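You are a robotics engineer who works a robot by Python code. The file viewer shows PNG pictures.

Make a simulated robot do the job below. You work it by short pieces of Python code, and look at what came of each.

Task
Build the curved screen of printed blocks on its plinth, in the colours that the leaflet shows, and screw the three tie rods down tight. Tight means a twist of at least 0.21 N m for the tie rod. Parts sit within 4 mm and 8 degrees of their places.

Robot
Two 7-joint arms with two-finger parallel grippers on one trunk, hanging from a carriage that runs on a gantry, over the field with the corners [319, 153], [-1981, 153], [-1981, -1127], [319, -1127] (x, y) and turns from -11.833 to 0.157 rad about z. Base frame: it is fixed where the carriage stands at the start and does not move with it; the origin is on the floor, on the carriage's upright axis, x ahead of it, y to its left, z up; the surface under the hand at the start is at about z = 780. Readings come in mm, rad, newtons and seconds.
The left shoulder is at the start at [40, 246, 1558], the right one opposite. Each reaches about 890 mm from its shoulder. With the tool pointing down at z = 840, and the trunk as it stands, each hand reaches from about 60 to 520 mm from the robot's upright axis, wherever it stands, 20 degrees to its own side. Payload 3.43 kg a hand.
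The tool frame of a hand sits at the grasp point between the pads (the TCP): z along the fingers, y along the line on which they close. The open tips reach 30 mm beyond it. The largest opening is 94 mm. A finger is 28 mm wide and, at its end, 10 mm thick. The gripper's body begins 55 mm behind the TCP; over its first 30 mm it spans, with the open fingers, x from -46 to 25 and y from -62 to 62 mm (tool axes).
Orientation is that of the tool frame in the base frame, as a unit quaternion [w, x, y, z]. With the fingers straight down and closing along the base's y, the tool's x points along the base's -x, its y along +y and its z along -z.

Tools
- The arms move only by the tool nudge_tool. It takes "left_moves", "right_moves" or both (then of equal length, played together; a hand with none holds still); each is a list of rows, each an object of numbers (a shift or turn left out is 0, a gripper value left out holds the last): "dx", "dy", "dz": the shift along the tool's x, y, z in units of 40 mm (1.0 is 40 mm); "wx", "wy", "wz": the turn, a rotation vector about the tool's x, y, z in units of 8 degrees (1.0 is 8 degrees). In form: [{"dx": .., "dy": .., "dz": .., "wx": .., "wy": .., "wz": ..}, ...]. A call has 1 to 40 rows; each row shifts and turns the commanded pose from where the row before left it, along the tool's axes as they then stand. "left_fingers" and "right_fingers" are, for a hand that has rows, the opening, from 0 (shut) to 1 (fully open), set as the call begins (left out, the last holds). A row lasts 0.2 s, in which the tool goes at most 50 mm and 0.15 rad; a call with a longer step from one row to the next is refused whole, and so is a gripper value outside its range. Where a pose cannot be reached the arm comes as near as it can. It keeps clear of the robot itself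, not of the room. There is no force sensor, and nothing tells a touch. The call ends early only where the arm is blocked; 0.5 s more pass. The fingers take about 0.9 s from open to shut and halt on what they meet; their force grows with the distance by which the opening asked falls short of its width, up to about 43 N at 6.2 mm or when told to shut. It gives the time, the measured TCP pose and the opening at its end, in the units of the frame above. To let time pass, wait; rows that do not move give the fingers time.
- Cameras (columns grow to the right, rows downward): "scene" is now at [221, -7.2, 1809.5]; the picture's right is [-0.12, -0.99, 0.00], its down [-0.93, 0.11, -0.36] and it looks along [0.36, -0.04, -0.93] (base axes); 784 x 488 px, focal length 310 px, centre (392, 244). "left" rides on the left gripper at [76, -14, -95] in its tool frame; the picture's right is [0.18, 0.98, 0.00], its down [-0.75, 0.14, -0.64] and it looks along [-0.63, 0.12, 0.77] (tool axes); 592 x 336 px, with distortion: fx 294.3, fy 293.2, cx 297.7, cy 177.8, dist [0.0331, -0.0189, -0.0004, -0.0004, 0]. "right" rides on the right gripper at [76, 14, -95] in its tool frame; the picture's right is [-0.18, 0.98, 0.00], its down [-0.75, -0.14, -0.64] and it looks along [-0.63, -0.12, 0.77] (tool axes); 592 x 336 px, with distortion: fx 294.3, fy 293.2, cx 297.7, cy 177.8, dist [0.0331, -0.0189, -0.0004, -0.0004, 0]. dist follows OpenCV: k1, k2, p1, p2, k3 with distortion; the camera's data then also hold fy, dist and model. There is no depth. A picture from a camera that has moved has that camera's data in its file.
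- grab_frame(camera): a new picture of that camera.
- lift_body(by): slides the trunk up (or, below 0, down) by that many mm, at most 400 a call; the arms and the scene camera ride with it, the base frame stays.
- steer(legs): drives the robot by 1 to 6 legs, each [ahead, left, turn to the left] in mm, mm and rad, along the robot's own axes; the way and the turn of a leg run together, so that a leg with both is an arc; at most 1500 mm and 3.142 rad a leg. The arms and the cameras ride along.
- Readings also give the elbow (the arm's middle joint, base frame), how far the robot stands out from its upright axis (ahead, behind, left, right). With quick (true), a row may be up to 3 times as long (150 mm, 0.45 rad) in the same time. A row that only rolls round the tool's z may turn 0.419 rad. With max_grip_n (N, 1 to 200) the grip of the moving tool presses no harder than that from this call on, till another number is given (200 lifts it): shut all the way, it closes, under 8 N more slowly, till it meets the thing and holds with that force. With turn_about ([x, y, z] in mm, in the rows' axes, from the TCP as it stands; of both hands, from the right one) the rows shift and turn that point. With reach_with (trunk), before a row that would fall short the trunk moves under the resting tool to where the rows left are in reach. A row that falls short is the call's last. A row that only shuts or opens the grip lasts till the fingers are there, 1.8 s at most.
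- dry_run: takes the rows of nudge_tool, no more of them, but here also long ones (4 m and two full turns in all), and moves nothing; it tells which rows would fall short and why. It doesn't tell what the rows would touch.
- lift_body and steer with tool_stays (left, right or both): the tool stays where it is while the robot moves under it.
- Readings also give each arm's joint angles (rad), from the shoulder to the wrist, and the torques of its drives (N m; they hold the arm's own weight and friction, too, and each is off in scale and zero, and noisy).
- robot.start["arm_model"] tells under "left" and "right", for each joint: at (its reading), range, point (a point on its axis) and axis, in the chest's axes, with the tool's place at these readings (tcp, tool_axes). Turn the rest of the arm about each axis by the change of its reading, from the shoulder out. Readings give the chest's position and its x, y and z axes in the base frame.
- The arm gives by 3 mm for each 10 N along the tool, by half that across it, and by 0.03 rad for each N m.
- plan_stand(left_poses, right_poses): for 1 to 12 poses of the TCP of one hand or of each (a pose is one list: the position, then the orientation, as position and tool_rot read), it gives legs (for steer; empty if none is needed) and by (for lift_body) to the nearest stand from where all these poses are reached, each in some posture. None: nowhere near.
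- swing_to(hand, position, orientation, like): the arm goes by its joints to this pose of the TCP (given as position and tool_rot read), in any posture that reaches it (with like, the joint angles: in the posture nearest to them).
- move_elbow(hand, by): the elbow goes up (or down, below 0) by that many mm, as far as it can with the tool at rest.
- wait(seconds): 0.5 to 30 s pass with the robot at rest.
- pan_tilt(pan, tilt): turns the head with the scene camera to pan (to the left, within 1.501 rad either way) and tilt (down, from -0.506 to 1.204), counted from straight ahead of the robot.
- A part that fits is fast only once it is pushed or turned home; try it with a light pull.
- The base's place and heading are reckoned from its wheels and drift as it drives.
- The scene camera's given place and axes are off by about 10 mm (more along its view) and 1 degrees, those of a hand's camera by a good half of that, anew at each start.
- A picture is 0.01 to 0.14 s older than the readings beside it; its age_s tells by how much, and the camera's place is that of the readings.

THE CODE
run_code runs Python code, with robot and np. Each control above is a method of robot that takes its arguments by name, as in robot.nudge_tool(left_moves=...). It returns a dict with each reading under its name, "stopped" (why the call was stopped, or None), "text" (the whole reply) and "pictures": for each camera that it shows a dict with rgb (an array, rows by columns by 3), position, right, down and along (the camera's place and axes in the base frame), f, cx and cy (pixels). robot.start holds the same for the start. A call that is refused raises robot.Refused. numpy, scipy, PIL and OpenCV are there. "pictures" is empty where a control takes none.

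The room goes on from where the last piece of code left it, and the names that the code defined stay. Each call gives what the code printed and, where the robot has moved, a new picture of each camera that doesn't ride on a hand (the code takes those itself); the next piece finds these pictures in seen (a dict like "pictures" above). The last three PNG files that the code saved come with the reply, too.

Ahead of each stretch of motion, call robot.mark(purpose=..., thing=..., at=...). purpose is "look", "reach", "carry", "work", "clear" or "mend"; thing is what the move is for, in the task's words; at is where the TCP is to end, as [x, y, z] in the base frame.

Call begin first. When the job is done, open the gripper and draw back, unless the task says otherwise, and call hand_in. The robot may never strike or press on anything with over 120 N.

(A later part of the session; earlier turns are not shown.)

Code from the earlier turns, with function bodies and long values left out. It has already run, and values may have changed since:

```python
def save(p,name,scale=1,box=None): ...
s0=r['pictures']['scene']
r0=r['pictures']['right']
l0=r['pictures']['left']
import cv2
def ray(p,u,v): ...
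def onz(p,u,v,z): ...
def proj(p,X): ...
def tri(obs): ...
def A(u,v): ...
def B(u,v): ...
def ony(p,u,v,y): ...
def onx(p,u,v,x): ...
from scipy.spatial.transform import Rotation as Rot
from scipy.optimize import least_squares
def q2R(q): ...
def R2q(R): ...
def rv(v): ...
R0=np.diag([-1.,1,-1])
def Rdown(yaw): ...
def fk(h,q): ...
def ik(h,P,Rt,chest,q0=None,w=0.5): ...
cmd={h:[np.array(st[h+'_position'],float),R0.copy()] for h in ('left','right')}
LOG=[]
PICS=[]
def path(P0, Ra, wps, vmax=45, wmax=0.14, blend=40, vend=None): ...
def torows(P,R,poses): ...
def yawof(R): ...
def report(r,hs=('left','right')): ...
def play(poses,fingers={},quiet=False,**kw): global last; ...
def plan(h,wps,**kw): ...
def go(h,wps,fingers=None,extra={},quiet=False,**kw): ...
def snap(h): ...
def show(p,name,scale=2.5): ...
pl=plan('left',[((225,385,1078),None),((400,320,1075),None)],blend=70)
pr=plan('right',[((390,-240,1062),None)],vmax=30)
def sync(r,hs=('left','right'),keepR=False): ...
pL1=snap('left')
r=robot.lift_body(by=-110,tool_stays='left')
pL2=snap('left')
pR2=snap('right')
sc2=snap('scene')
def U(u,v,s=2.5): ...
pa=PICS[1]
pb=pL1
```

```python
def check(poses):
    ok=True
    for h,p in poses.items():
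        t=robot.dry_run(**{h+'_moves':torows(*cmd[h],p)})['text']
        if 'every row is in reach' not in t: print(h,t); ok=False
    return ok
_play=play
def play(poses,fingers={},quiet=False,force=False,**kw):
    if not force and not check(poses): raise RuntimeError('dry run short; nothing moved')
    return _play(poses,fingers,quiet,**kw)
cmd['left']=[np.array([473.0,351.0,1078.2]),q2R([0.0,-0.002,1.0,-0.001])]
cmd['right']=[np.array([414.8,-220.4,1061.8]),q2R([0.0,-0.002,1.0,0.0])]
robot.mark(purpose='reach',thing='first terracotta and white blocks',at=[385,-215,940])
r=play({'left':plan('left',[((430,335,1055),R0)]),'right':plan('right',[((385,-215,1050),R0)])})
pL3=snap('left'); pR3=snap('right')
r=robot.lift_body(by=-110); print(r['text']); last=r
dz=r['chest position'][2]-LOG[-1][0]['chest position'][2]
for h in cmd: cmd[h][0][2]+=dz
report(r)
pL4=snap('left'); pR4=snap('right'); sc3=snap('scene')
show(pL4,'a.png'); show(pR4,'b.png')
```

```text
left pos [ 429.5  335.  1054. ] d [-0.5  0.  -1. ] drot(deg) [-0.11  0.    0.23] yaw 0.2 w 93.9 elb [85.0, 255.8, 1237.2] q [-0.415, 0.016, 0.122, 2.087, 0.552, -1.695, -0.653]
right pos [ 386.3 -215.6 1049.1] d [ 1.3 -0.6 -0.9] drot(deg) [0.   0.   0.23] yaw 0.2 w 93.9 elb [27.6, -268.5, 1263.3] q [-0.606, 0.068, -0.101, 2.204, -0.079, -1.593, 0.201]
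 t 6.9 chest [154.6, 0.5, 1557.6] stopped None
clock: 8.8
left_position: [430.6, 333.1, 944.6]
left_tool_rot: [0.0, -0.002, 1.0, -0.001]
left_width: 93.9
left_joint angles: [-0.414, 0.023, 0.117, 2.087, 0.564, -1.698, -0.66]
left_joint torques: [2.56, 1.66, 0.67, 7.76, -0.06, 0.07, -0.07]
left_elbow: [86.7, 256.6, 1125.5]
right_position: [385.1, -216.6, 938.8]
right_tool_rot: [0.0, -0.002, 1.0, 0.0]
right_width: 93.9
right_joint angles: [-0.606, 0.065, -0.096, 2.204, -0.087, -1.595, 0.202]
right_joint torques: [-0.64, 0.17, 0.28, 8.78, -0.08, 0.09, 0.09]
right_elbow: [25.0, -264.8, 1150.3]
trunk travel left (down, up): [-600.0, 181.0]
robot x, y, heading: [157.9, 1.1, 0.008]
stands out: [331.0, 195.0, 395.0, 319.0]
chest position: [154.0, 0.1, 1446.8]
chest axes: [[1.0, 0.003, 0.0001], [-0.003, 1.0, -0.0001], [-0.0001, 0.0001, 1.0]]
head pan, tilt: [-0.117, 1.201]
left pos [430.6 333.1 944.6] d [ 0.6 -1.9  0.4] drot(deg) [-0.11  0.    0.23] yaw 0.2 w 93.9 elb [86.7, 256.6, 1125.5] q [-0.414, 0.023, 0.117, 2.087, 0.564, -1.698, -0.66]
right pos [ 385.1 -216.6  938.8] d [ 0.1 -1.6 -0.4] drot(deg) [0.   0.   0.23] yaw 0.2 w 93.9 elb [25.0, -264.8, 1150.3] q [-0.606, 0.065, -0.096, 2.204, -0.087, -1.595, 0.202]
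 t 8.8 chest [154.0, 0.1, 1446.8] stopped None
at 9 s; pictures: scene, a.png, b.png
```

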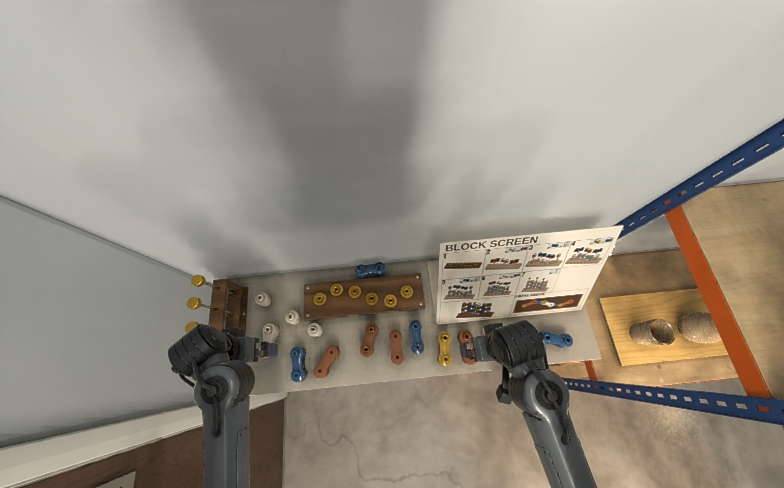

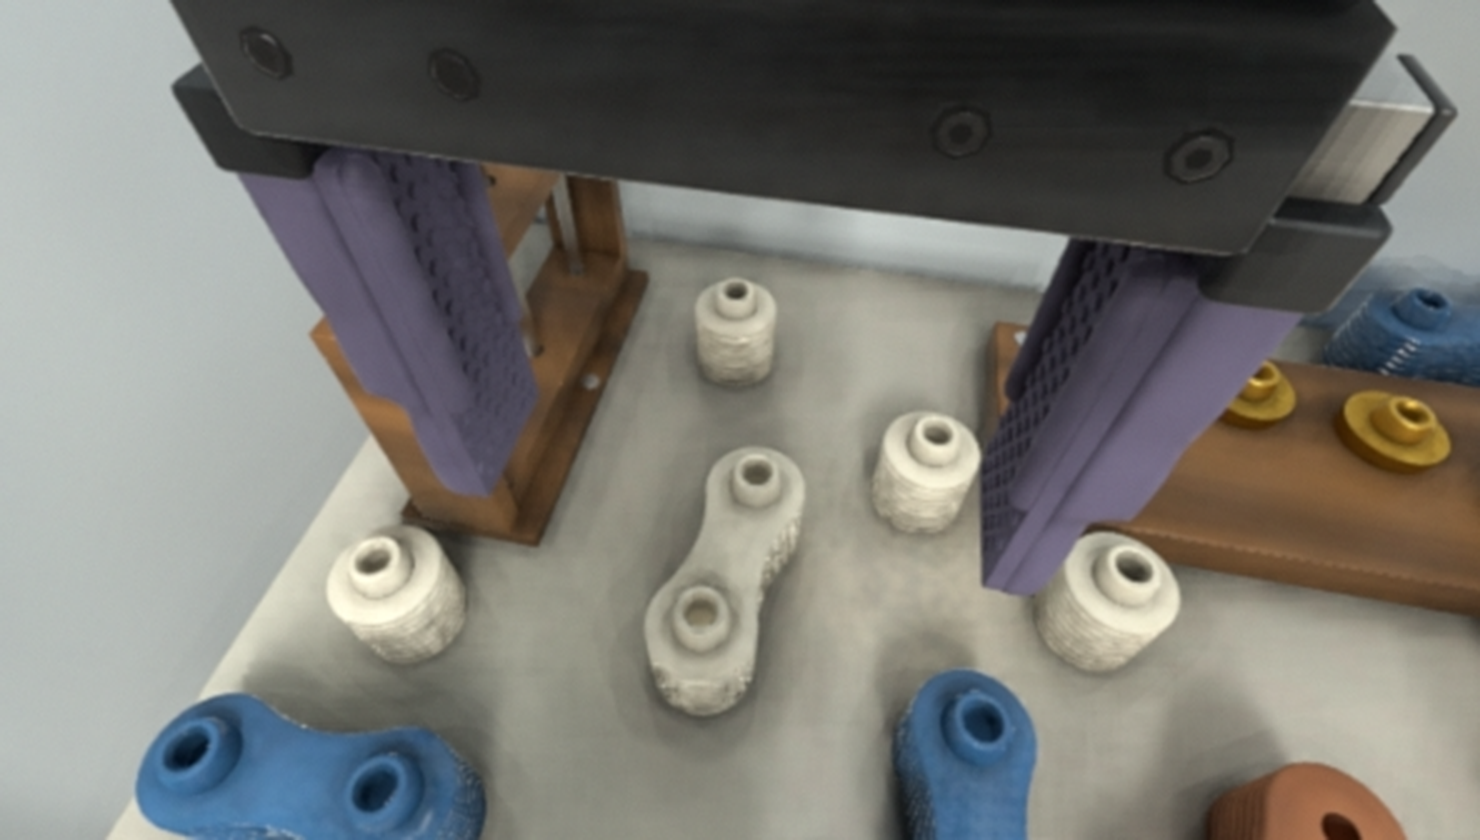

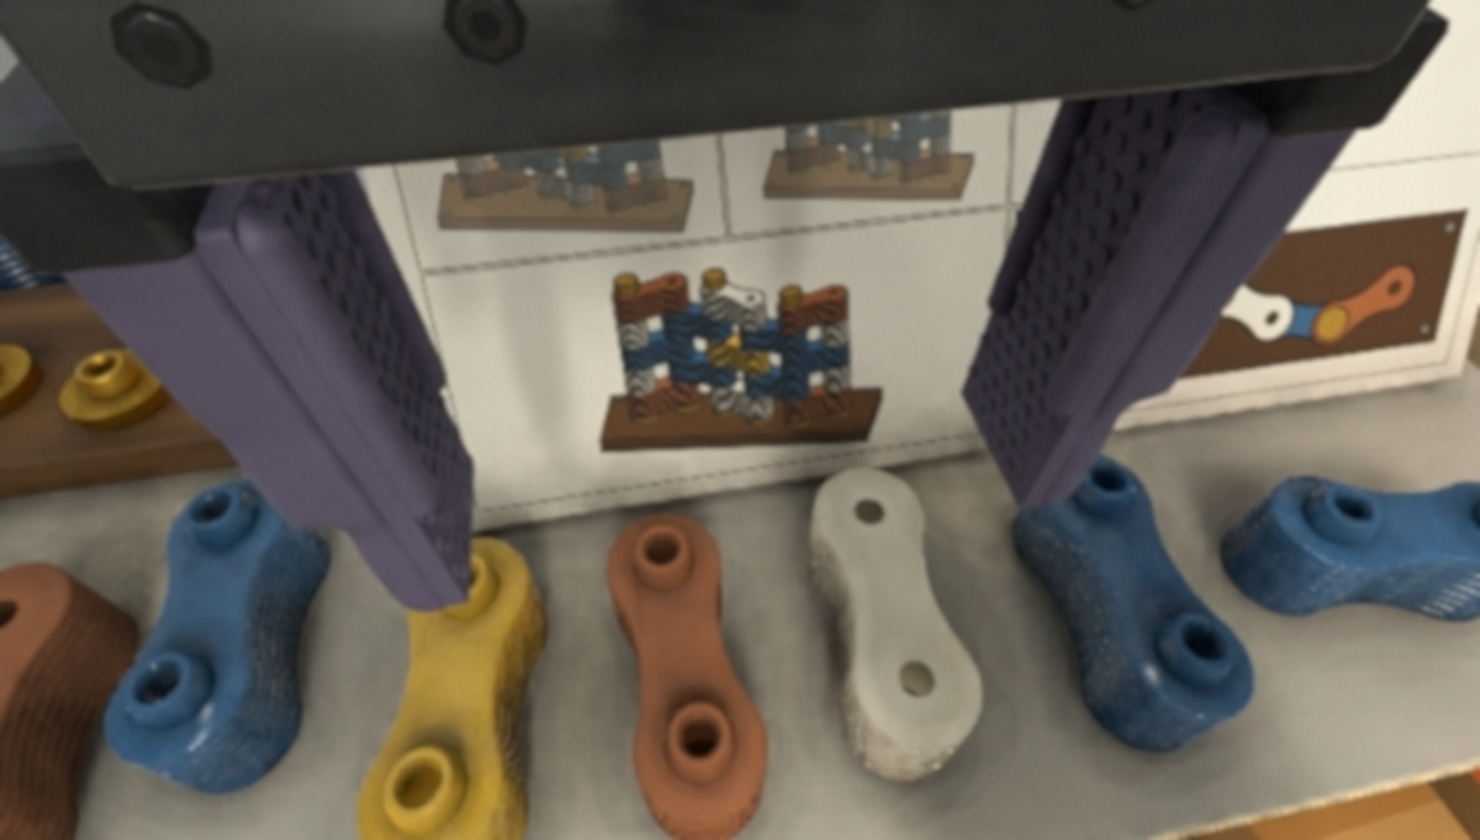

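```python
for p in PICS:
    h=p['hand']
    if h=='scene': continue
    r=p['r']; P=np.array(r[h+'_position']); R=q2R(r[h+'_tool_rot'])
    Rc=np.array([p['right'],p['down'],p['along']]).T
    t=R.T@(np.array(p['position'])-P); Rrel=R.T@Rc
    pf,Rf,_=fk(h,r[h+'_joint angles']); C=np.array(r['chest axes']).T
    print(p['id'],h,P,'cam in tool',t,np.degrees(Rot.from_matrix(Rrel).as_rotvec()),'fk-P',C@pf+r['chest position']-P,'fkrot',np.degrees(Rot.from_matrix(C@Rf@R.T).as_rotvec()))
print(repr(pL4['right']), pL4['position'].tolist(), pL4['right'].tolist())
show(pL3,'a.png'); show(pR3,'b.png'); save(sc3,'c.png',3.5,(180,215,630,415))
```

```text
Traceback (most recent call last):
  File "code10", line 5, in <module>
    r=p['r']; P=np.array(r[h+'_position']); R=q2R(r[h+'_tool_rot'])
                         ~^^^^^^^^^^^^^^^
KeyError: 'right_position'
at 9 s; pictures: none, as the robot has not moved
```

```python
print(PICS[0]['r'])
print([(p['id'],p['hand']) for p in PICS])
def snap(h):
    r=robot.grab_frame(camera=h); p=dict(r['pictures'][h]); p['hand']=h; p['r']={k:v for k,v in last.items() if k not in('pictures',)}
    if h in cmd: p['cmd']=(cmd[h][0].copy(),cmd[h][1].copy())
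    p['id']=len(PICS); PICS.append(p); return p
for p in (pL3,pR3): p['r']=LOG[-1][0]
for p in (pL4,pR4,sc3): p['r']=last
for p in PICS[:2]: p['r']=LOG[0][0]
for p,h in ((l0,'left'),(r0,'right')): p['r']=robot.start; p['hand']=h; p['id']=-1
for p in [l0,r0]+PICS:
    h=p['hand']
    if h=='scene' or h+'_position' not in p['r']: continue
    r=p['r']; P=np.array(r[h+'_position']); R=q2R(r[h+'_tool_rot'])
    Rc=np.array([p['right'],p['down'],p['along']]).T
    t=R.T@(np.array(p['position'])-P); Rrel=R.T@Rc
    pf,Rf,_=fk(h,r[h+'_joint angles']); C=np.array(r['chest axes']).T
    print(p['id'],h,P,'cam in tool',t,np.degrees(Rot.from_matrix(Rrel).as_rotvec()),'fk-P',C@pf+r['chest position']-P,'fkrot',np.degrees(Rot.from_matrix(C@Rf@R.T).as_rotvec()))
print(pL4['position'].tolist(), pL4['right'].tolist())
show(pL3,'a.png'); show(pR3,'b.png'); save(sc3,'c.png',3.5,(180,215,630,415))
```

```text
{'stopped': None, 'text': 'taken', 'taken': ''}
[(0, 'right'), (1, 'left'), (2, 'left'), (3, 'right'), (4, 'scene'), (5, 'left'), (6, 'right'), (7, 'scene'), (8, 'left'), (9, 'right'), (10, 'left'), (11, 'right'), (12, 'scene')]
-1 left [ 201.2  491.9 1069.2] cam in tool [ 77.91 -15.3  -95.26] [-33.25 -27.56  75.95] fk-P [-0.42  0.57 -1.23] fkrot [-0.05  0.14  0.01]
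-1 right [ 540.8 -125.5 1062.8] cam in tool [ 74.67  15.45 -95.4 ] [-28.8  -35.01  96.11] fk-P [ 1.2   1.48 -1.88] fkrot [ 0.01  0.01 -0.15]
0 right [ 415.9 -221.  1063.8] cam in tool [ 76.48  14.04 -94.13] [-28.91 -34.97  96.1 ] fk-P [ 0.19 -0.34 -2.19] fkrot [-0.08 -0.03 -0.01]
1 left [ 321.5  349.9 1079. ] cam in tool [ 75.11 -16.3  -93.85] [-33.11 -27.56  75.92] fk-P [ 0.67 -0.37 -1.29] fkrot [ 0.05  0.   -0.08]
8 left [ 429.5  335.  1054. ] cam in tool [ 76.27 -16.39 -95.67] [-33.41 -27.51  75.94] fk-P [ 0.59 -1.26 -0.55] fkrot [0.04 0.02 0.01]
9 right [ 386.3 -215.6 1049.1] cam in tool [ 76.94  16.31 -95.7 ] [-29.01 -34.99  96.11] fk-P [0.35 0.86 0.11] fkrot [ 0.02 -0.1  -0.09]
10 left [430.6 333.1 944.6] cam in tool [ 76.86 -14.59 -96.27] [-33.31 -27.57  75.96] fk-P [-0.77  0.82 -1.33] fkrot [ 0.11  0.04 -0.14]
11 right [ 385.1 -216.6  938.8] cam in tool [ 75.14  16.1  -95.6 ] [-28.88 -34.91  96.08] fk-P [ 0.91  0.61 -0.27] fkrot [-0.04 -0.02 -0.02]
[353.8, 318.4, 1040.9] [-0.1879, 0.9822, -0.0009]
at 9 s; pictures: a.png, b.png, c.png
```

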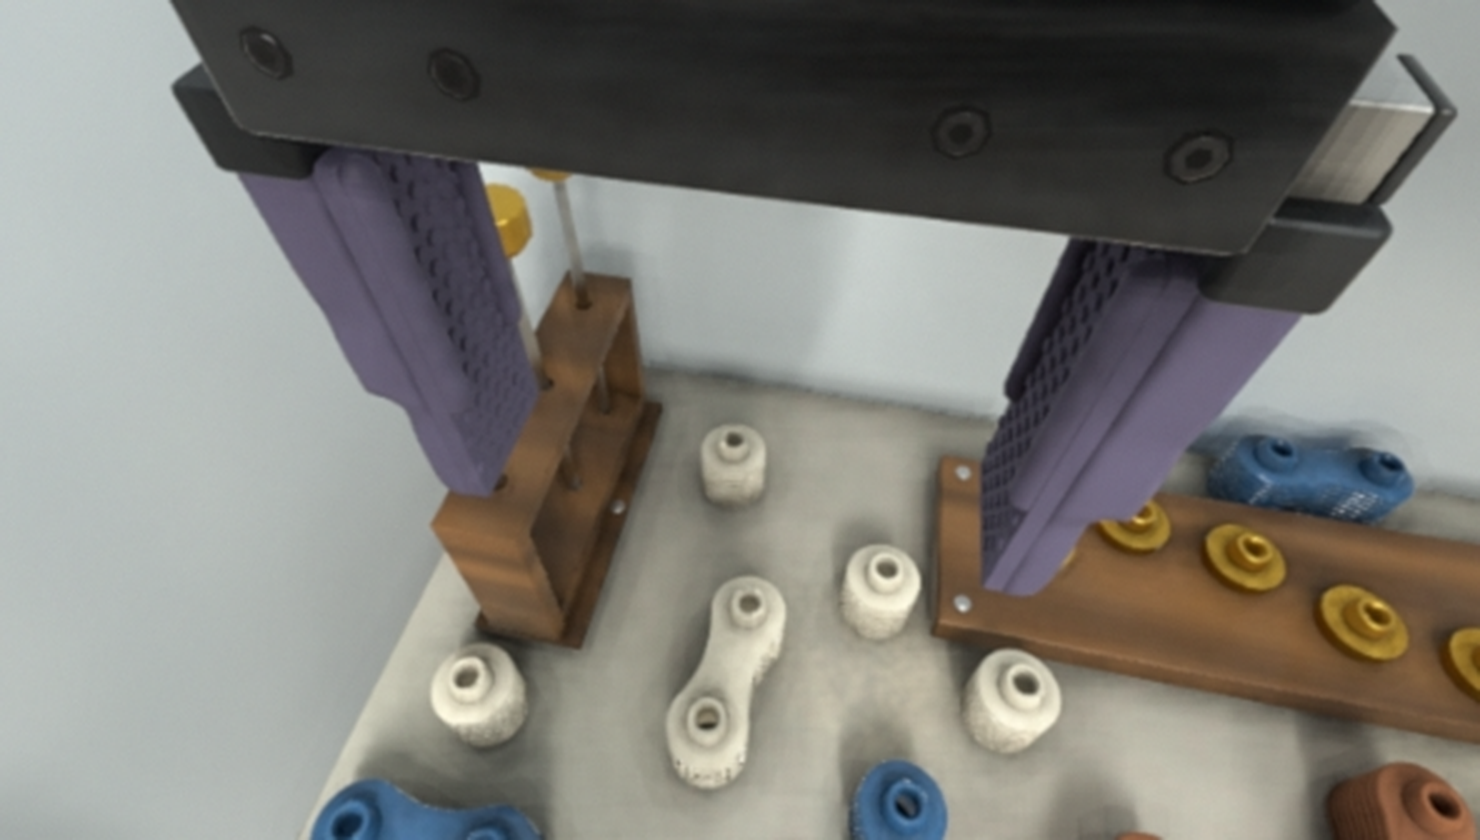

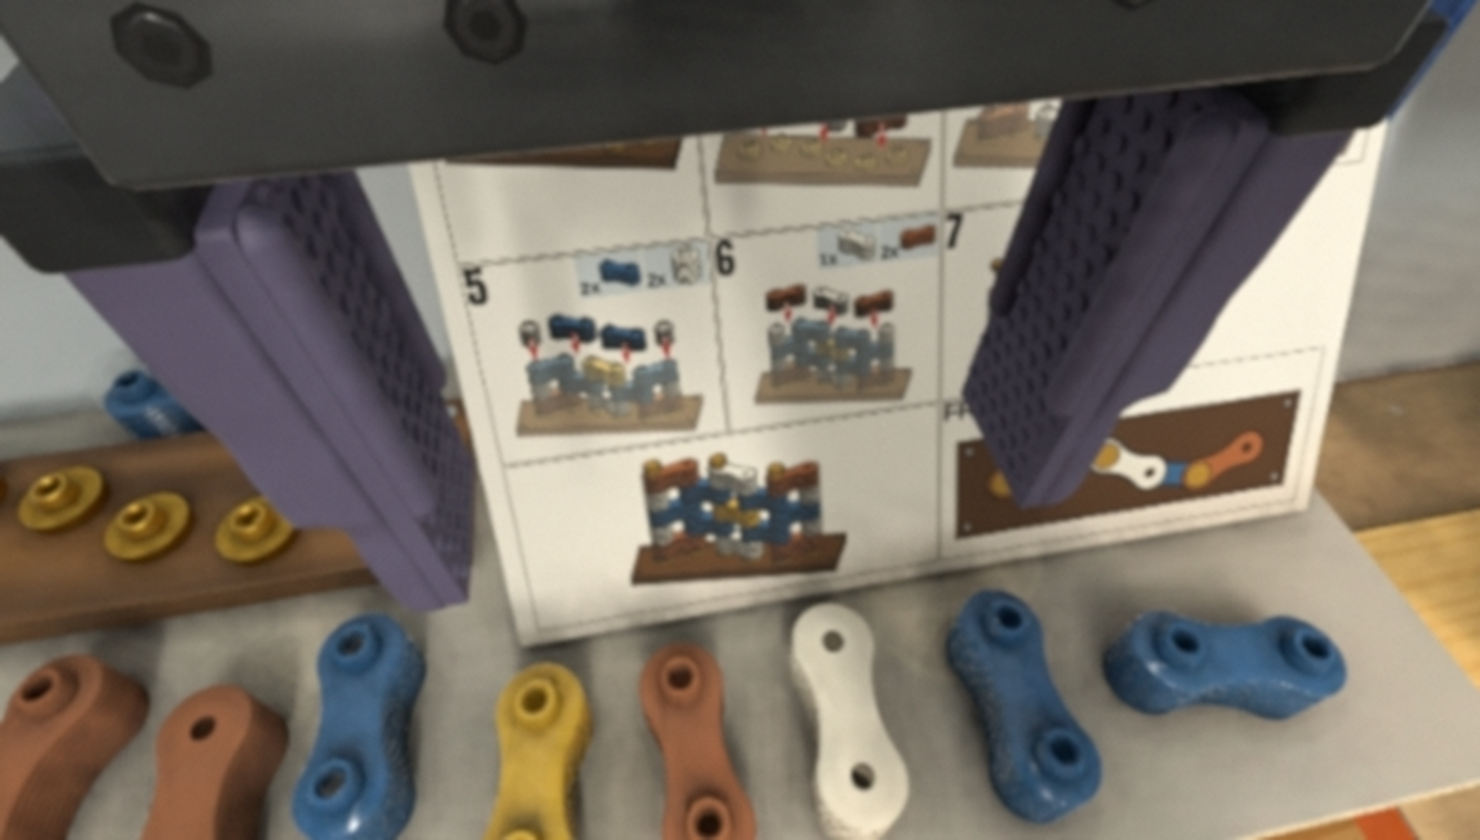

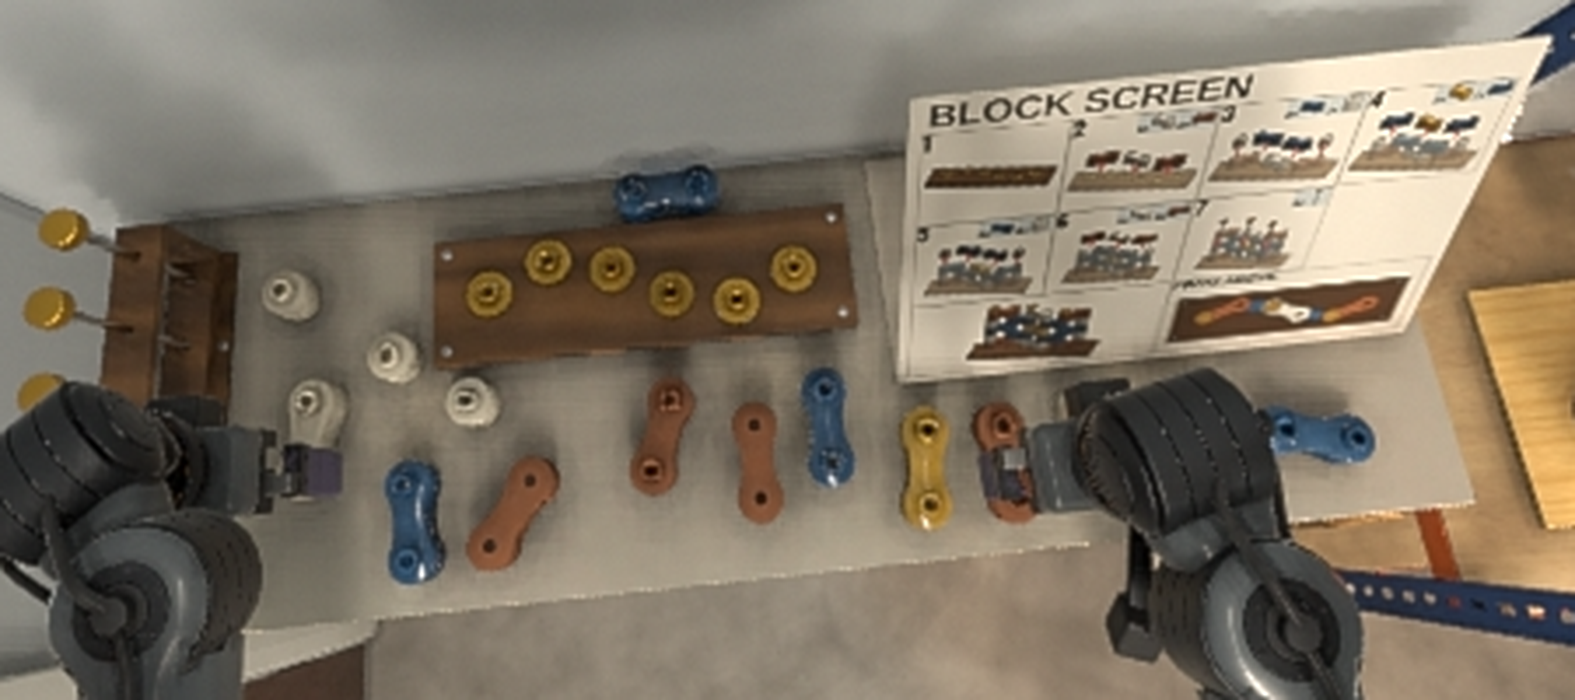

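```python
def nominal(h):
    Rs=[];ts=[]
    for p in [l0,r0]+PICS:
        if p['hand']!=h or h+'_position' not in p['r']: continue
        r=p['r']; P=np.array(r[h+'_position']); R=q2R(r[h+'_tool_rot'])
        Rs.append(R.T@np.array([p['right'],p['down'],p['along']]).T); ts.append(R.T@(np.array(p['position'])-P))
    return np.mean(ts,0),Rot.from_matrix(Rs).mean().as_matrix()
NOM={h:nominal(h) for h in ('left','right')}
NOM['left']=(np.array([76.2,-14.5,-95.2]),NOM['left'][1]); NOM['right']=(np.array([76.2,14.5,-95.2]),NOM['right'][1])
INTR={k:pL4[k] for k in ('f','fy','cx','cy','dist')}
def mkcam(t,R): 
    d=dict(INTR); d.update(position=t,right=R[:,0],down=R[:,1],along=R[:,2]); return d
def zoom(p,c,half=30,s=10,marks=(),flip=True):
    u0,v0=int(round(c[0]))-half,int(round(c[1]))-half
    M=np.array([[s,0,-(u0-.5)*s-.5],[0,s,-(v0-.5)*s-.5]],float)
    im=cv2.warpAffine(p['rgb'],M,(2*half*s,2*half*s),flags=cv2.INTER_CUBIC)
    for m in marks:
        q=M@[m[0],m[1],1]; cv2.circle(im,(int(round(q[0]*8)),int(round(q[1]*8))),20,(255,0,0),-1,cv2.LINE_AA,3)
    return im,(u0,v0)
tiles=[]
for p in (pL4,pR4):
    c=mkcam(*NOM[p['hand']]); row=[]
    for sy in (-1,1):
        m=proj(c,[[14,47*sy,30],[-14,47*sy,30],[14,57*sy,30]])
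        im,o=zoom(p,m[:2].mean(0),38,10,m); print(p['hand'],sy,o,m.tolist()); row.append(np.clip((im/255.)**0.7*255,0,255).astype(np.uint8))
    tiles.append(np.hstack(row))
save(np.vstack(tiles),'a.png')
```

```text
left -1 (162, 80) [[199.60383055676868, 92.3084846380448], [201.18832017143518, 144.2958166830077], [176.13848152066558, 88.1779907437335]]
left 1 (351, 111) [[399.03636612591873, 126.50503899189053], [378.17603700145014, 170.97257805514894], [418.54189116976414, 129.7538926469697]]
right -1 (169, 111) [[196.55784697371357, 126.53713130104991], [217.4769211784254, 170.99890500683605], [177.0361217140586, 129.7995062574698]]
right 1 (357, 80) [[395.9607425696473, 92.21547289327873], [394.4305067648409, 144.1968959529719], [419.3992295158924, 88.07183451900103]]
at 9 s; pictures: a.png
```

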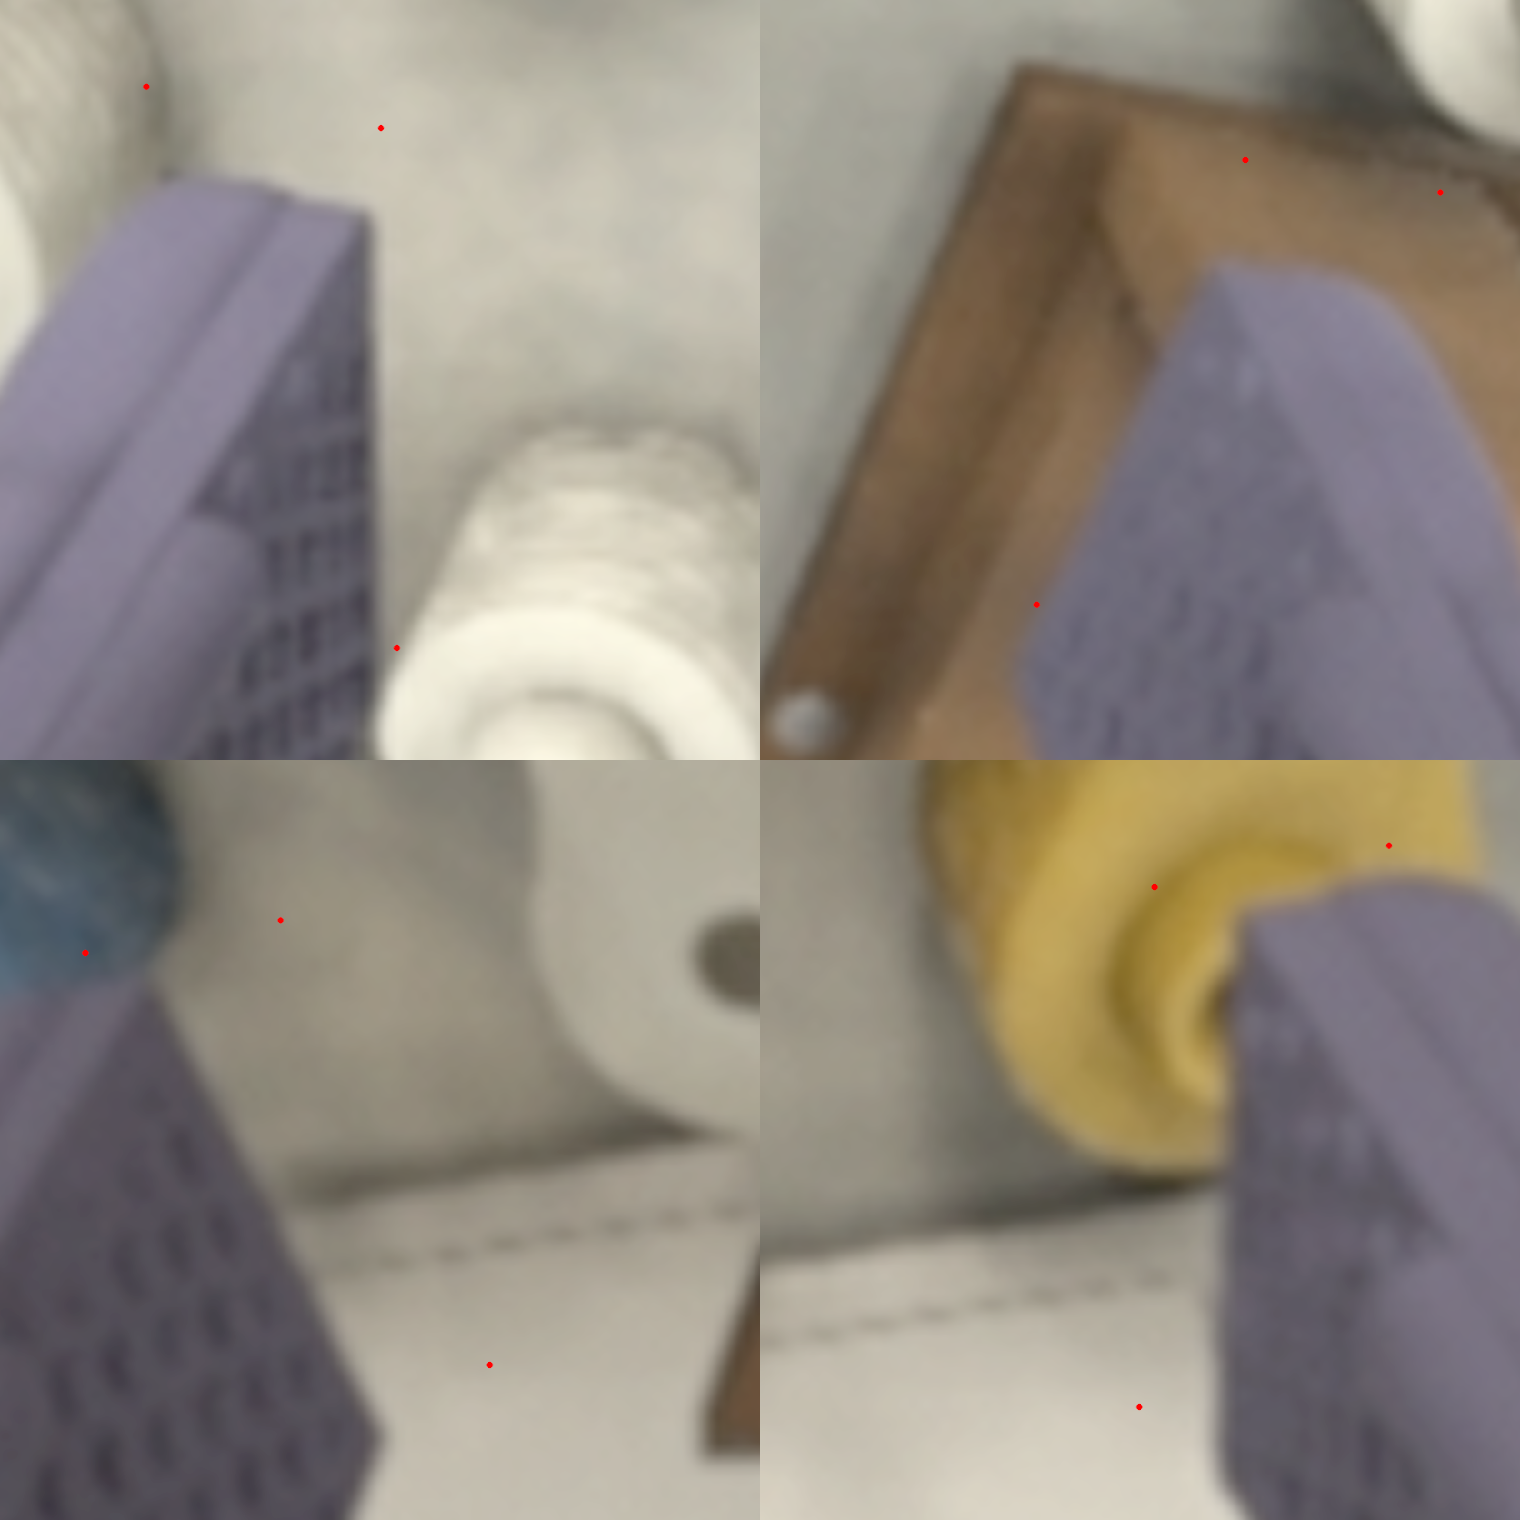

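```python
def tcp_est(p):
    h=p['hand']; r=p['r']; t,Rn=NOM[h]
    Rc=np.array([p['right'],p['down'],p['along']]).T
    U_,_,Vt=np.linalg.svd(Rc); Rc=U_@Vt
    R1=Rc@Rn.T; Ps=[]; Rs=[R1]
    if h+'_position' in r:
        pf,Rf,_=fk(h,r[h+'_joint angles']); C=np.array(r['chest axes']).T
        Rs+= [q2R(r[h+'_tool_rot']),C@Rf]; Ps+=[np.array(r[h+'_position']),C@pf+r['chest position']+np.array([-0.2,-0.2,0.9])]
    R=Rot.from_matrix(np.array(Rs)).mean().as_matrix()
    Ps.append(np.array(p['position'])-R@t)
    return np.mean(Ps,0),R
OBS={}   # key -> (pic, {name:(u,v)})
def addobs(key,p,d,f=U,pre=False,sig=0.5):
    e=OBS.setdefault(key,dict(p=p,pts={},pre=pre,sig=sig))
    e['pts'].update({k:np.array(f(*v) if f else v,float) for k,v in d.items()})
    if p['hand']!='scene': e['tcp']=tcp_est(p)
addobs('pa',PICS[1],dict(wS2=(789,331),wS3=(918,423),wS1=(591,497),wLf=(809,447),wLn=(781,523),bLFa=(514,592),bLFb=(619,609),bLMf=(938,579),bLMn=(946,686),cLf=(1132,634),cLn=(1073,711),tMf=(1358,578),tMn=(1351,672),s4=(1311,456),s5=(1419,487),kBL=(978,361),kFL=(979,456),kR=(692,391),bBb=(1327,349)),pre=True)
addobs('pL2',pL2,dict(wS2=(748,537),wS3=(909,684),wS1=(474,811),wLf=(767,724),wS4=(1052,816),s1=(1071,636),s2=(1168,612),s3=(1287,659),s4=(1416,733),kFL=(987,716),kR=(628,603),bBa=(1313,547),bBb=(1421,562)))
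addobs('pL3',pL3,dict(wS2=(734,440),wS3=(886,568),wS1=(466,679),wLf=(749,602),wLn=(706,717),wS4=(1026,682),s3=(1254,549),s4=(1376,613),kBL=(963,471),kFL=(962,603),kR=(618,507),bBa=(1282,449),bBb=(1389,464),bLFa=(347,826),bLMf=(906,805),tMf=(1443,804)))
addobs('pL4',pL4,dict(wS2=(737,290),wS3=(937,433),wS1=(373,562),wLf=(757,471),wLn=(700,611),wS4=(1133,566),s3=(1411,411),kR=(591,381),bBa=(1431,301),bLFa=(185,747),bLFb=(377,792),bLMf=(982,721)))
addobs('l0',l0,dict(bLFa=(524,318),bLFb=(447,305),wS1=(490,373),wS2=(380,478),cLn=(112,241),cLf=(83,290),bLMn=(200,258),wS4=(168,372)),f=B,pre=True,sig=0.7)
addobs('r0',r0,dict(s6=(927,79),s3=(1447,44),s4=(1312,42),kBR=(844,185),bBb=(1098,232),bBa=(1226,207)),f=lambda u,v:((u+.5)/2.5-.5,(v+.5)/2.5-.5),pre=True)
addobs('P0',PICS[0],dict(s3=(30,549),s4=(120,583),s5=(234,585),tMf=(14,774),cMf=(183,816),bMf=(338,724),yf=(526,788),tRf=(675,762),cWf=(834,717),bRf=(1014,695),bRn=(1071,832),bRRa=(1194,718),bRRb=(1329,723),bBa=(111,439)),pre=True)
addobs('pR2',pR2,dict(s3=(34,550),s4=(124,584),s5=(238,586),tMf=(17,775),cMf=(187,817),bMf=(342,726),yf=(530,790),tRf=(680,764),cWf=(838,720),bRf=(1020,697),bRRa=(1200,721),bRRb=(1335,727),bBa=(115,439)))
addobs('pR3',pR3,dict(s3=(50,486),s4=(138,516),s5=(247,516),tMf=(36,689),cMf=(203,728),bMf=(350,644),bMn=(329,784),yf=(535,700),tRf=(679,678),tRn=(708,822),cWf=(833,641),cWn=(863,776),bRf=(1008,619),bRn=(1063,752),bRRa=(1185,641),bRRb=(1316,647),bBa=(128,379)))
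addobs('pR4',pR4,dict(s5=(98,366),bMf=(208,508),bMn=(156,686),yn=(417,787),tRf=(661,548),tRn=(700,736),cWf=(870,511),cWn=(917,678),bRf=(1108,480),bRn=(1206,645),bRRa=(1353,508)))
addobs('sc3',sc3,dict(wS2=(280,290),wS3=(387,355),wS4=(466,401),wLf=(306,401),bLMf=(403,484),bLMn=(407,562),cLf=(530,481),cLn=(489,546),tMf=(671,399),tMn=(651,471),cMf=(754,425),cMn=(760,498),bMf=(825,389),bMn=(831,464),yf=(927,429),yn=(931,504),tRf=(1002,424),bRRb=(1358,437),s1=(488,291),s2=(547,259),s3=(610,267),s4=(671,291),s5=(737,299),s6=(794,266),kBL=(447,255),kFL=(447,351),kBR=(831,216),kFR=(843,312),bBa=(635,184),bBb=(698,180)),f=lambda u,v:(180+(u+.5)/3.5-.5,215+(v+.5)/3.5-.5),sig=0.35)
def T(o,x,y): return (o[0]-.5+(x+.5)/10,o[1]-.5+(y+.5)/10)
FING=[('left',1,-47,T((162,80),372,212)),('left',-1,-47,T((162,80),376,698)),('left',1,47,T((351,111),455,258)),('left',-1,47,T((351,111),255,665)),
('right',1,-47,T((169,111),148,212)),('right',-1,-47,T((169,111),385,682)),('right',1,47,T((357,80),480,148)),('right',-1,47,T((357,80),457,705))]
PAIRS=[('bLFa','bLFb'),('wLf','wLn'),('bLMf','bLMn'),('cLf','cLn'),('tMf','tMn'),('cMf','cMn'),('bMf','bMn'),('yf','yn'),('tRf','tRn'),('cWf','cWn'),('bRf','bRn'),('bRRa','bRRb'),('bBa','bBb')]+[('s%d'%i,'s%d'%(i+1)) for i in range(1,6)]
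PAR=dict(left=np.zeros(6),right=np.zeros(6),scene=np.zeros(6),pre=np.zeros(3),g=np.array([820,810,810,797,55,14,30.,32.]))  # ZS,ZC,ZP,ZK,pitch,a,c,course
def zof(n,g):
    if n[0]=='s': 
        return g[2]+(int(n[3:])*g[7] if len(n)>2 else 0)
    if n=='kR': return g[3]-10+PAR.get('kRz',[0])[0]
    return g[1] if n[0]=='c' else g[3] if n[0]=='k' else g[0]
def camtool(h,par=None):
    d=(par or PAR)[h]; t,R=NOM[h]; return t+d[:3],rv(d[3:]/1000)@R
def campose(e,par,d):
    p=e['p']; h=p['hand']
    if h=='scene':
        c=dict(p); Rc=rv(par['scene'][3:]/1000)@np.array([p['right'],p['down'],p['along']]).T
        c.update(position=np.array(p['position'])+par['scene'][:3],right=Rc[:,0],down=Rc[:,1],along=Rc[:,2]); return c
    P,R=e['tcp']; P=P+d[:3]; R=rv(d[3:]/1000)@R
    if e['pre']:
        Rz=rv([0,0,par['pre'][2]/1000]); P=Rz@P+[par['pre'][0],par['pre'][1],0]; R=Rz@R
    t,Rc=camtool(h,par); return mkcam(P+R@t,R@Rc)
XY={}; DP={}
def pt(n,par=None,xy=None):
    xy=XY if xy is None else xy; par=par or PAR
    return np.r_[xy[n[:2] if n[0]=='s' else n],zof(n,par['g'])]
def ba(verbose=True):
    for k,e in OBS.items():
        DP.setdefault(k,np.zeros(6))
        for n,uv in e['pts'].items():
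            if n[0]=='s': n=n[:2]
            if n not in XY: XY[n]=onz(campose(e,PAR,DP[k]),*uv,zof(n,PAR['g']))[:2]
    PAR.setdefault('kRz',np.zeros(1))
    keys=[('P',k) for k in PAR]+[('X',k) for k in XY]+[('D',k) for k in DP]
    src={'P':PAR,'X':XY,'D':DP}
    x0=np.concatenate([src[a][k] for a,k in keys])
    def unpack(x):
        out={'P':{},'X':{},'D':{}}; i=0
        for a,k in keys: n=len(src[a][k]); out[a][k]=x[i:i+n]; i+=n
        return out['P'],out['X'],out['D']
    def res(x,det=False):
        par,xy,dp=unpack(x); g=par['g']; rs=[]; D={}
        for k,e in OBS.items():
            c=campose(e,par,dp[k]); ns=list(e['pts'])
            X=np.array([pt(n,par,xy)+([0,0,par['kRz'][0]-PAR['kRz'][0]] if n=='kR' else 0) for n in ns])
            d=proj(c,X)-np.array([e['pts'][n] for n in ns]); D[k]=dict(zip(ns,d)); rs.append(d.ravel()/e['sig'])
            rs.append(dp[k]/np.array([.5,.5,.5,1,1,1]))
        for h,sx,y,uv in FING:
            d=proj(mkcam(*camtool(h,par)),[sx*g[5],y,g[6]])[0]-uv; rs.append(d/0.6); D['f',h,sx,y]={'':d}
        for h,ns,uvs,hk in HELD:
            pass
        for a,b in PAIRS: rs.append([(np.linalg.norm(xy[a]-xy[b])-g[4])/0.15])
        for h in ('left','right'): rs.append(par[h]/np.array([4,4,4,8,8,8]))
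        rs+= [par['scene']/np.array([10,10,15,15,15,15]),par['pre']/np.array([5,5,5]),[(g[5]-14)/1,(g[6]-30)/1,(g[7]-32)/5],par['kRz']/10]
        return D if det else np.concatenate(rs)
    s=least_squares(res,x0,loss='soft_l1',f_scale=2)
    D=res(s.x,True); par,xy,dp=unpack(s.x); PAR.update(par); XY.update(xy); DP.update(dp)
    cov=np.linalg.inv(s.jac.T@s.jac); sp,sx,_=unpack(np.sqrt(np.diag(cov)))
    if verbose:
        for k in PAR: print(k,PAR[k],'+-',sp[k])
        for k,d in D.items():
            a=np.array(list(d.values())); print(k,'rms %.2f'%np.sqrt((a**2).mean()),{n:v.round(1).tolist() for n,v in d.items() if np.abs(v).max()>1.2},DP.get(k,''))
        print({k:v.round(1).tolist() for k,v in XY.items()})
    return sx
HELD=[]
sx=ba()
```

```text
left [  3.     0.73   0.94   9.11   1.58 -10.06] +- [0.38 0.35 1.09 1.9  2.28 1.74]
right [-5.51  1.74 13.49 10.91 -2.49  3.93] +- [0.38 0.34 1.08 2.12 2.89 1.74]
scene [ 6.07 -0.06 -3.38 15.15 11.07 17.22] +- [6.39 3.64 1.71 3.89 7.34 1.65]
pre [-2.07 -0.25  0.01] +- [0.57 0.67 1.04]
g [822.01 813.75 813.93 798.21  54.17  13.5   29.49  32.  ] +- [1.22 1.4  1.26 1.67 0.14 0.12 1.01 5.  ]
kRz [-1.64] +- [2.44]
pa rms 0.31 {} [-1.85  0.07 -0.5   0.11  1.14  0.5 ]
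pL2 rms 0.47 {'wS4': [-1.2, 0.0]} [-0.11  0.39  0.39  0.21  0.01  0.24]
pL3 rms 0.24 {} [ 0.02 -0.7   0.09 -0.71  0.04 -0.61]
pL4 rms 0.35 {} [-0.08  0.09 -0.54 -0.09  0.07 -0.33]
l0 rms 0.85 {'wS1': [-1.2, 0.8], 'wS4': [2.3, 0.5]} [ 1.27  0.03  0.24  0.17 -1.25  0.48]
r0 rms 20.40 {'s3': [-52.0, 0.1], 's4': [-44.4, -17.7], 'bBb': [0.8, 1.2], 'bBa': [1.5, 0.4]} [ 0.68 -0.44 -0.07 -0.72 -0.93  0.14]
P0 rms 0.75 {'bRn': [-0.4, -3.4]} [-0.56  0.31 -0.39  0.07  0.68 -0.37]
pR2 rms 0.37 {} [-0.41 -0.11  1.2   0.43 -0.03 -0.96]
pR3 rms 0.34 {} [-0.2  -0.15 -0.02 -0.02  0.34  0.98]
pR4 rms 0.34 {} [ 1.12  0.4  -0.08 -0.01 -0.23  0.2 ]
sc3 rms 0.35 {'bBa': [-0.5, 1.9]} [0. 0. 0. 0. 0. 0.]
('f', 'left', 1, -47) rms 0.29 {} 
('f', 'left', -1, -47) rms 0.30 {} 
('f', 'left', 1, 47) rms 0.07 {} 
('f', 'left', -1, 47) rms 0.64 {} 
('f', 'right', 1, -47) rms 0.16 {} 
('f', 'right', -1, -47) rms 0.42 {} 
('f', 'right', 1, 47) rms 0.16 {} 
('f', 'right', -1, 47) rms 0.18 {} 
{'wS2': [585.1, 363.5], 'wS3': [524.7, 276.4], 'wS1': [436.0, 451.7], 'wLf': [494.3, 338.0], 'wLn': [440.8, 346.3], 'bLFa': [375.7, 472.3], 'bLFb': [376.2, 418.0], 'bLMf': [425.1, 262.3], 'bLMn': [371.1, 258.2], 'cLf': [418.9, 166.8], 'cLn': [375.1, 198.7], 'tMf': [468.0, 55.1], 'tMn': [416.8, 72.8], 's4': [553.7, 47.8], 's5': [542.1, -5.1], 'kBL': [606.9, 234.5], 'kFL': [526.2, 234.7], 'kR': [550.8, 423.1], 'bBb': [641.7, 18.6], 'wS4': [483.1, 214.1], 's1': [568.1, 197.4], 's2': [591.2, 148.4], 's3': [579.1, 95.6], 'bBa': [639.2, 72.6], 's6': [563.1, -55.1], 'kBR': [606.4, -91.9], 'cMf': [443.0, -9.3], 'bMf': [463.8, -66.0], 'yf': [425.8, -141.4], 'tRf': [424.5, -199.9], 'cWf': [430.8, -268.5], 'bRf': [423.8, -344.7], 'bRn': [369.6, -343.1], 'bRRa': [401.3, -414.7], 'bRRb': [389.3, -467.6], 'bMn': [409.5, -66.2], 'tRn':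 [370.5, -203.4], 'cWn': [376.8, -265.1], 'yn': [372.0, -134.9], 'cMn': [388.9, -7.9], 'kFR': [525.6, -90.6]}
at 9 s; pictures: none, as the robot has not moved
```

```python
e=OBS['r0']['pts']; e['s2']=e.pop('s3'); e['s3']=e.pop('s4'); OBS['P0']['pts'].pop('bRn')
sx=ba()
def cam(p):
    for k,e in OBS.items():
        if e['p'] is p: c=campose(e,PAR,DP.get(k,np.zeros(6))); c['rgb']=p['rgb']; return c
    e=dict(p=p,pre=False)
    if p['hand']!='scene': e['tcp']=tcp_est(p)
    c=campose(e,PAR,np.zeros(6)); c['rgb']=p['rgb']; return c
def topview(c,cx,cy,z,half=50,s=6,grid=10,gamma=1.0):
    n=int(2*half*s); i=(np.arange(n)-(n-1)/2)/s
    Y,X=np.meshgrid(cy-i,cx-i)   # up = +x, left = +y
    uv=proj(c,np.stack([X.ravel(),Y.ravel(),np.full(X.size,z)],1)).reshape(n,n,2).astype(np.float32)
    im=cv2.remap(c['rgb'],uv[...,0],uv[...,1],cv2.INTER_CUBIC)
    if gamma!=1: im=(255*(im/255.)**gamma).astype(np.uint8)
    if grid:
        for gx in np.arange(-half,half+1,grid):
            for gy in np.arange(-half,half+1,grid):
                cv2.circle(im,(int((n-1)/2+gy*s),int((n-1)/2+gx*s)),1,(255,0,255),-1)
    return im
m=(XY['cWf']+XY['cWn'])/2; m2=(XY['wLf']+XY['wLn'])/2
save(np.hstack([topview(cam(pR4),*m,PAR['g'][1],50,7),topview(cam(pL4),*m2,PAR['g'][1],50,7)]),'a.png')
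save(np.hstack([topview(cam(pL4),*XY['s3'],805,25,12,5),topview(cam(pR4),*XY['tRn'],PAR['g'][0],25,12,5),topview(cam(pL4),*XY['wS1'],PAR['g'][1],25,12,5)]),'b.png')
```

```text
left [ 2.9   0.9   0.84  9.85  2.55 -9.15] +- [0.38 0.35 1.09 1.87 2.29 1.68]
right [-5.93  1.63 13.21  8.95  1.13  5.49] +- [0.37 0.33 1.08 1.99 2.66 1.7 ]
scene [ 5.51 -0.24 -4.1  15.55 10.85 16.64] +- [6.33 3.64 1.7  3.9  7.28 1.6 ]
pre [-1.49  0.05 -0.13] +- [0.62 0.67 1.03]
g [822.26 813.95 813.84 798.58  54.07  13.49  29.49  32.  ] +- [1.22 1.4  1.25 1.67 0.13 0.12 1.01 5.  ]
kRz [-1.78] +- [2.43]
pa rms 0.32 {} [-2.2   0.02 -0.52  0.14  1.23  0.46]
pL2 rms 0.46 {} [-0.11  0.4   0.33  0.25  0.04  0.2 ]
pL3 rms 0.24 {} [ 0.06 -0.66  0.07 -0.67 -0.02 -0.54]
pL4 rms 0.37 {} [-0.13  0.08 -0.46 -0.16  0.04 -0.31]
l0 rms 0.86 {'wS1': [-1.3, 0.8], 'wS2': [-1.2, 0.5], 'wS4': [2.3, 0.5]} [ 1.17 -0.01  0.22  0.14 -1.2   0.42]
r0 rms 0.31 {} [ 1.13 -0.11  0.34  0.12 -0.94 -0.38]
P0 rms 0.37 {} [-0.77  0.1  -0.68 -0.31  0.87 -0.04]
pR2 rms 0.35 {} [-0.32 -0.19  0.94  0.28 -0.12 -1.01]
pR3 rms 0.31 {} [-0.14 -0.19 -0.12 -0.1   0.24  0.94]
pR4 rms 0.33 {} [ 0.81  0.53 -0.05 -0.03 -0.14  0.18]
sc3 rms 0.32 {'bBa': [-0.5, 1.8]} [0. 0. 0. 0. 0. 0.]
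('f', 'left', 1, -47) rms 0.25 {} 
('f', 'left', -1, -47) rms 0.32 {} 
('f', 'left', 1, 47) rms 0.08 {} 
('f', 'left', -1, 47) rms 0.61 {} 
('f', 'right', 1, -47) rms 0.33 {} 
('f', 'right', -1, -47) rms 0.24 {} 
('f', 'right', 1, 47) rms 0.05 {} 
('f', 'right', -1, 47) rms 0.31 {} 
{'wS2': [584.6, 363.2], 'wS3': [524.3, 276.2], 'wS1': [435.8, 451.4], 'wLf': [494.0, 337.9], 'wLn': [440.6, 346.1], 'bLFa': [375.6, 472.1], 'bLFb': [376.1, 417.9], 'bLMf': [424.9, 262.2], 'bLMn': [371.0, 258.2], 'cLf': [418.6, 166.9], 'cLn': [374.9, 198.7], 'tMf': [467.7, 55.1], 'tMn': [416.5, 72.8], 's4': [553.1, 47.6], 's5': [541.6, -5.2], 'kBL': [606.3, 234.3], 'kFL': [525.8, 234.6], 'kR': [550.5, 422.7], 'bBb': [641.2, 18.5], 'wS4': [482.8, 214.1], 's1': [567.7, 197.2], 's2': [590.0, 148.1], 's3': [578.9, 95.2], 'bBa': [638.9, 72.5], 's6': [563.6, -54.5], 'kBR': [606.4, -91.1], 'cMf': [442.7, -9.1], 'bMf': [463.2, -65.9], 'yf': [425.2, -141.2], 'tRf': [423.7, -199.6], 'cWf': [429.9, -268.1], 'bRf': [422.6, -344.1], 'bRn': [368.5, -342.5], 'bRRa': [400.2, -413.8], 'bRRb': [388.2, -466.6], 'bMn': [409.1, -66.0], 'tRn': [369.8, -203.1], 'cWn': [376.0, -264.7], 'yn': [371.5, -134.6], 'cMn': [388.6, -7.8], 'kFR': [525.0, -90.4]}
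at 9 s; pictures: a.png, b.png
```

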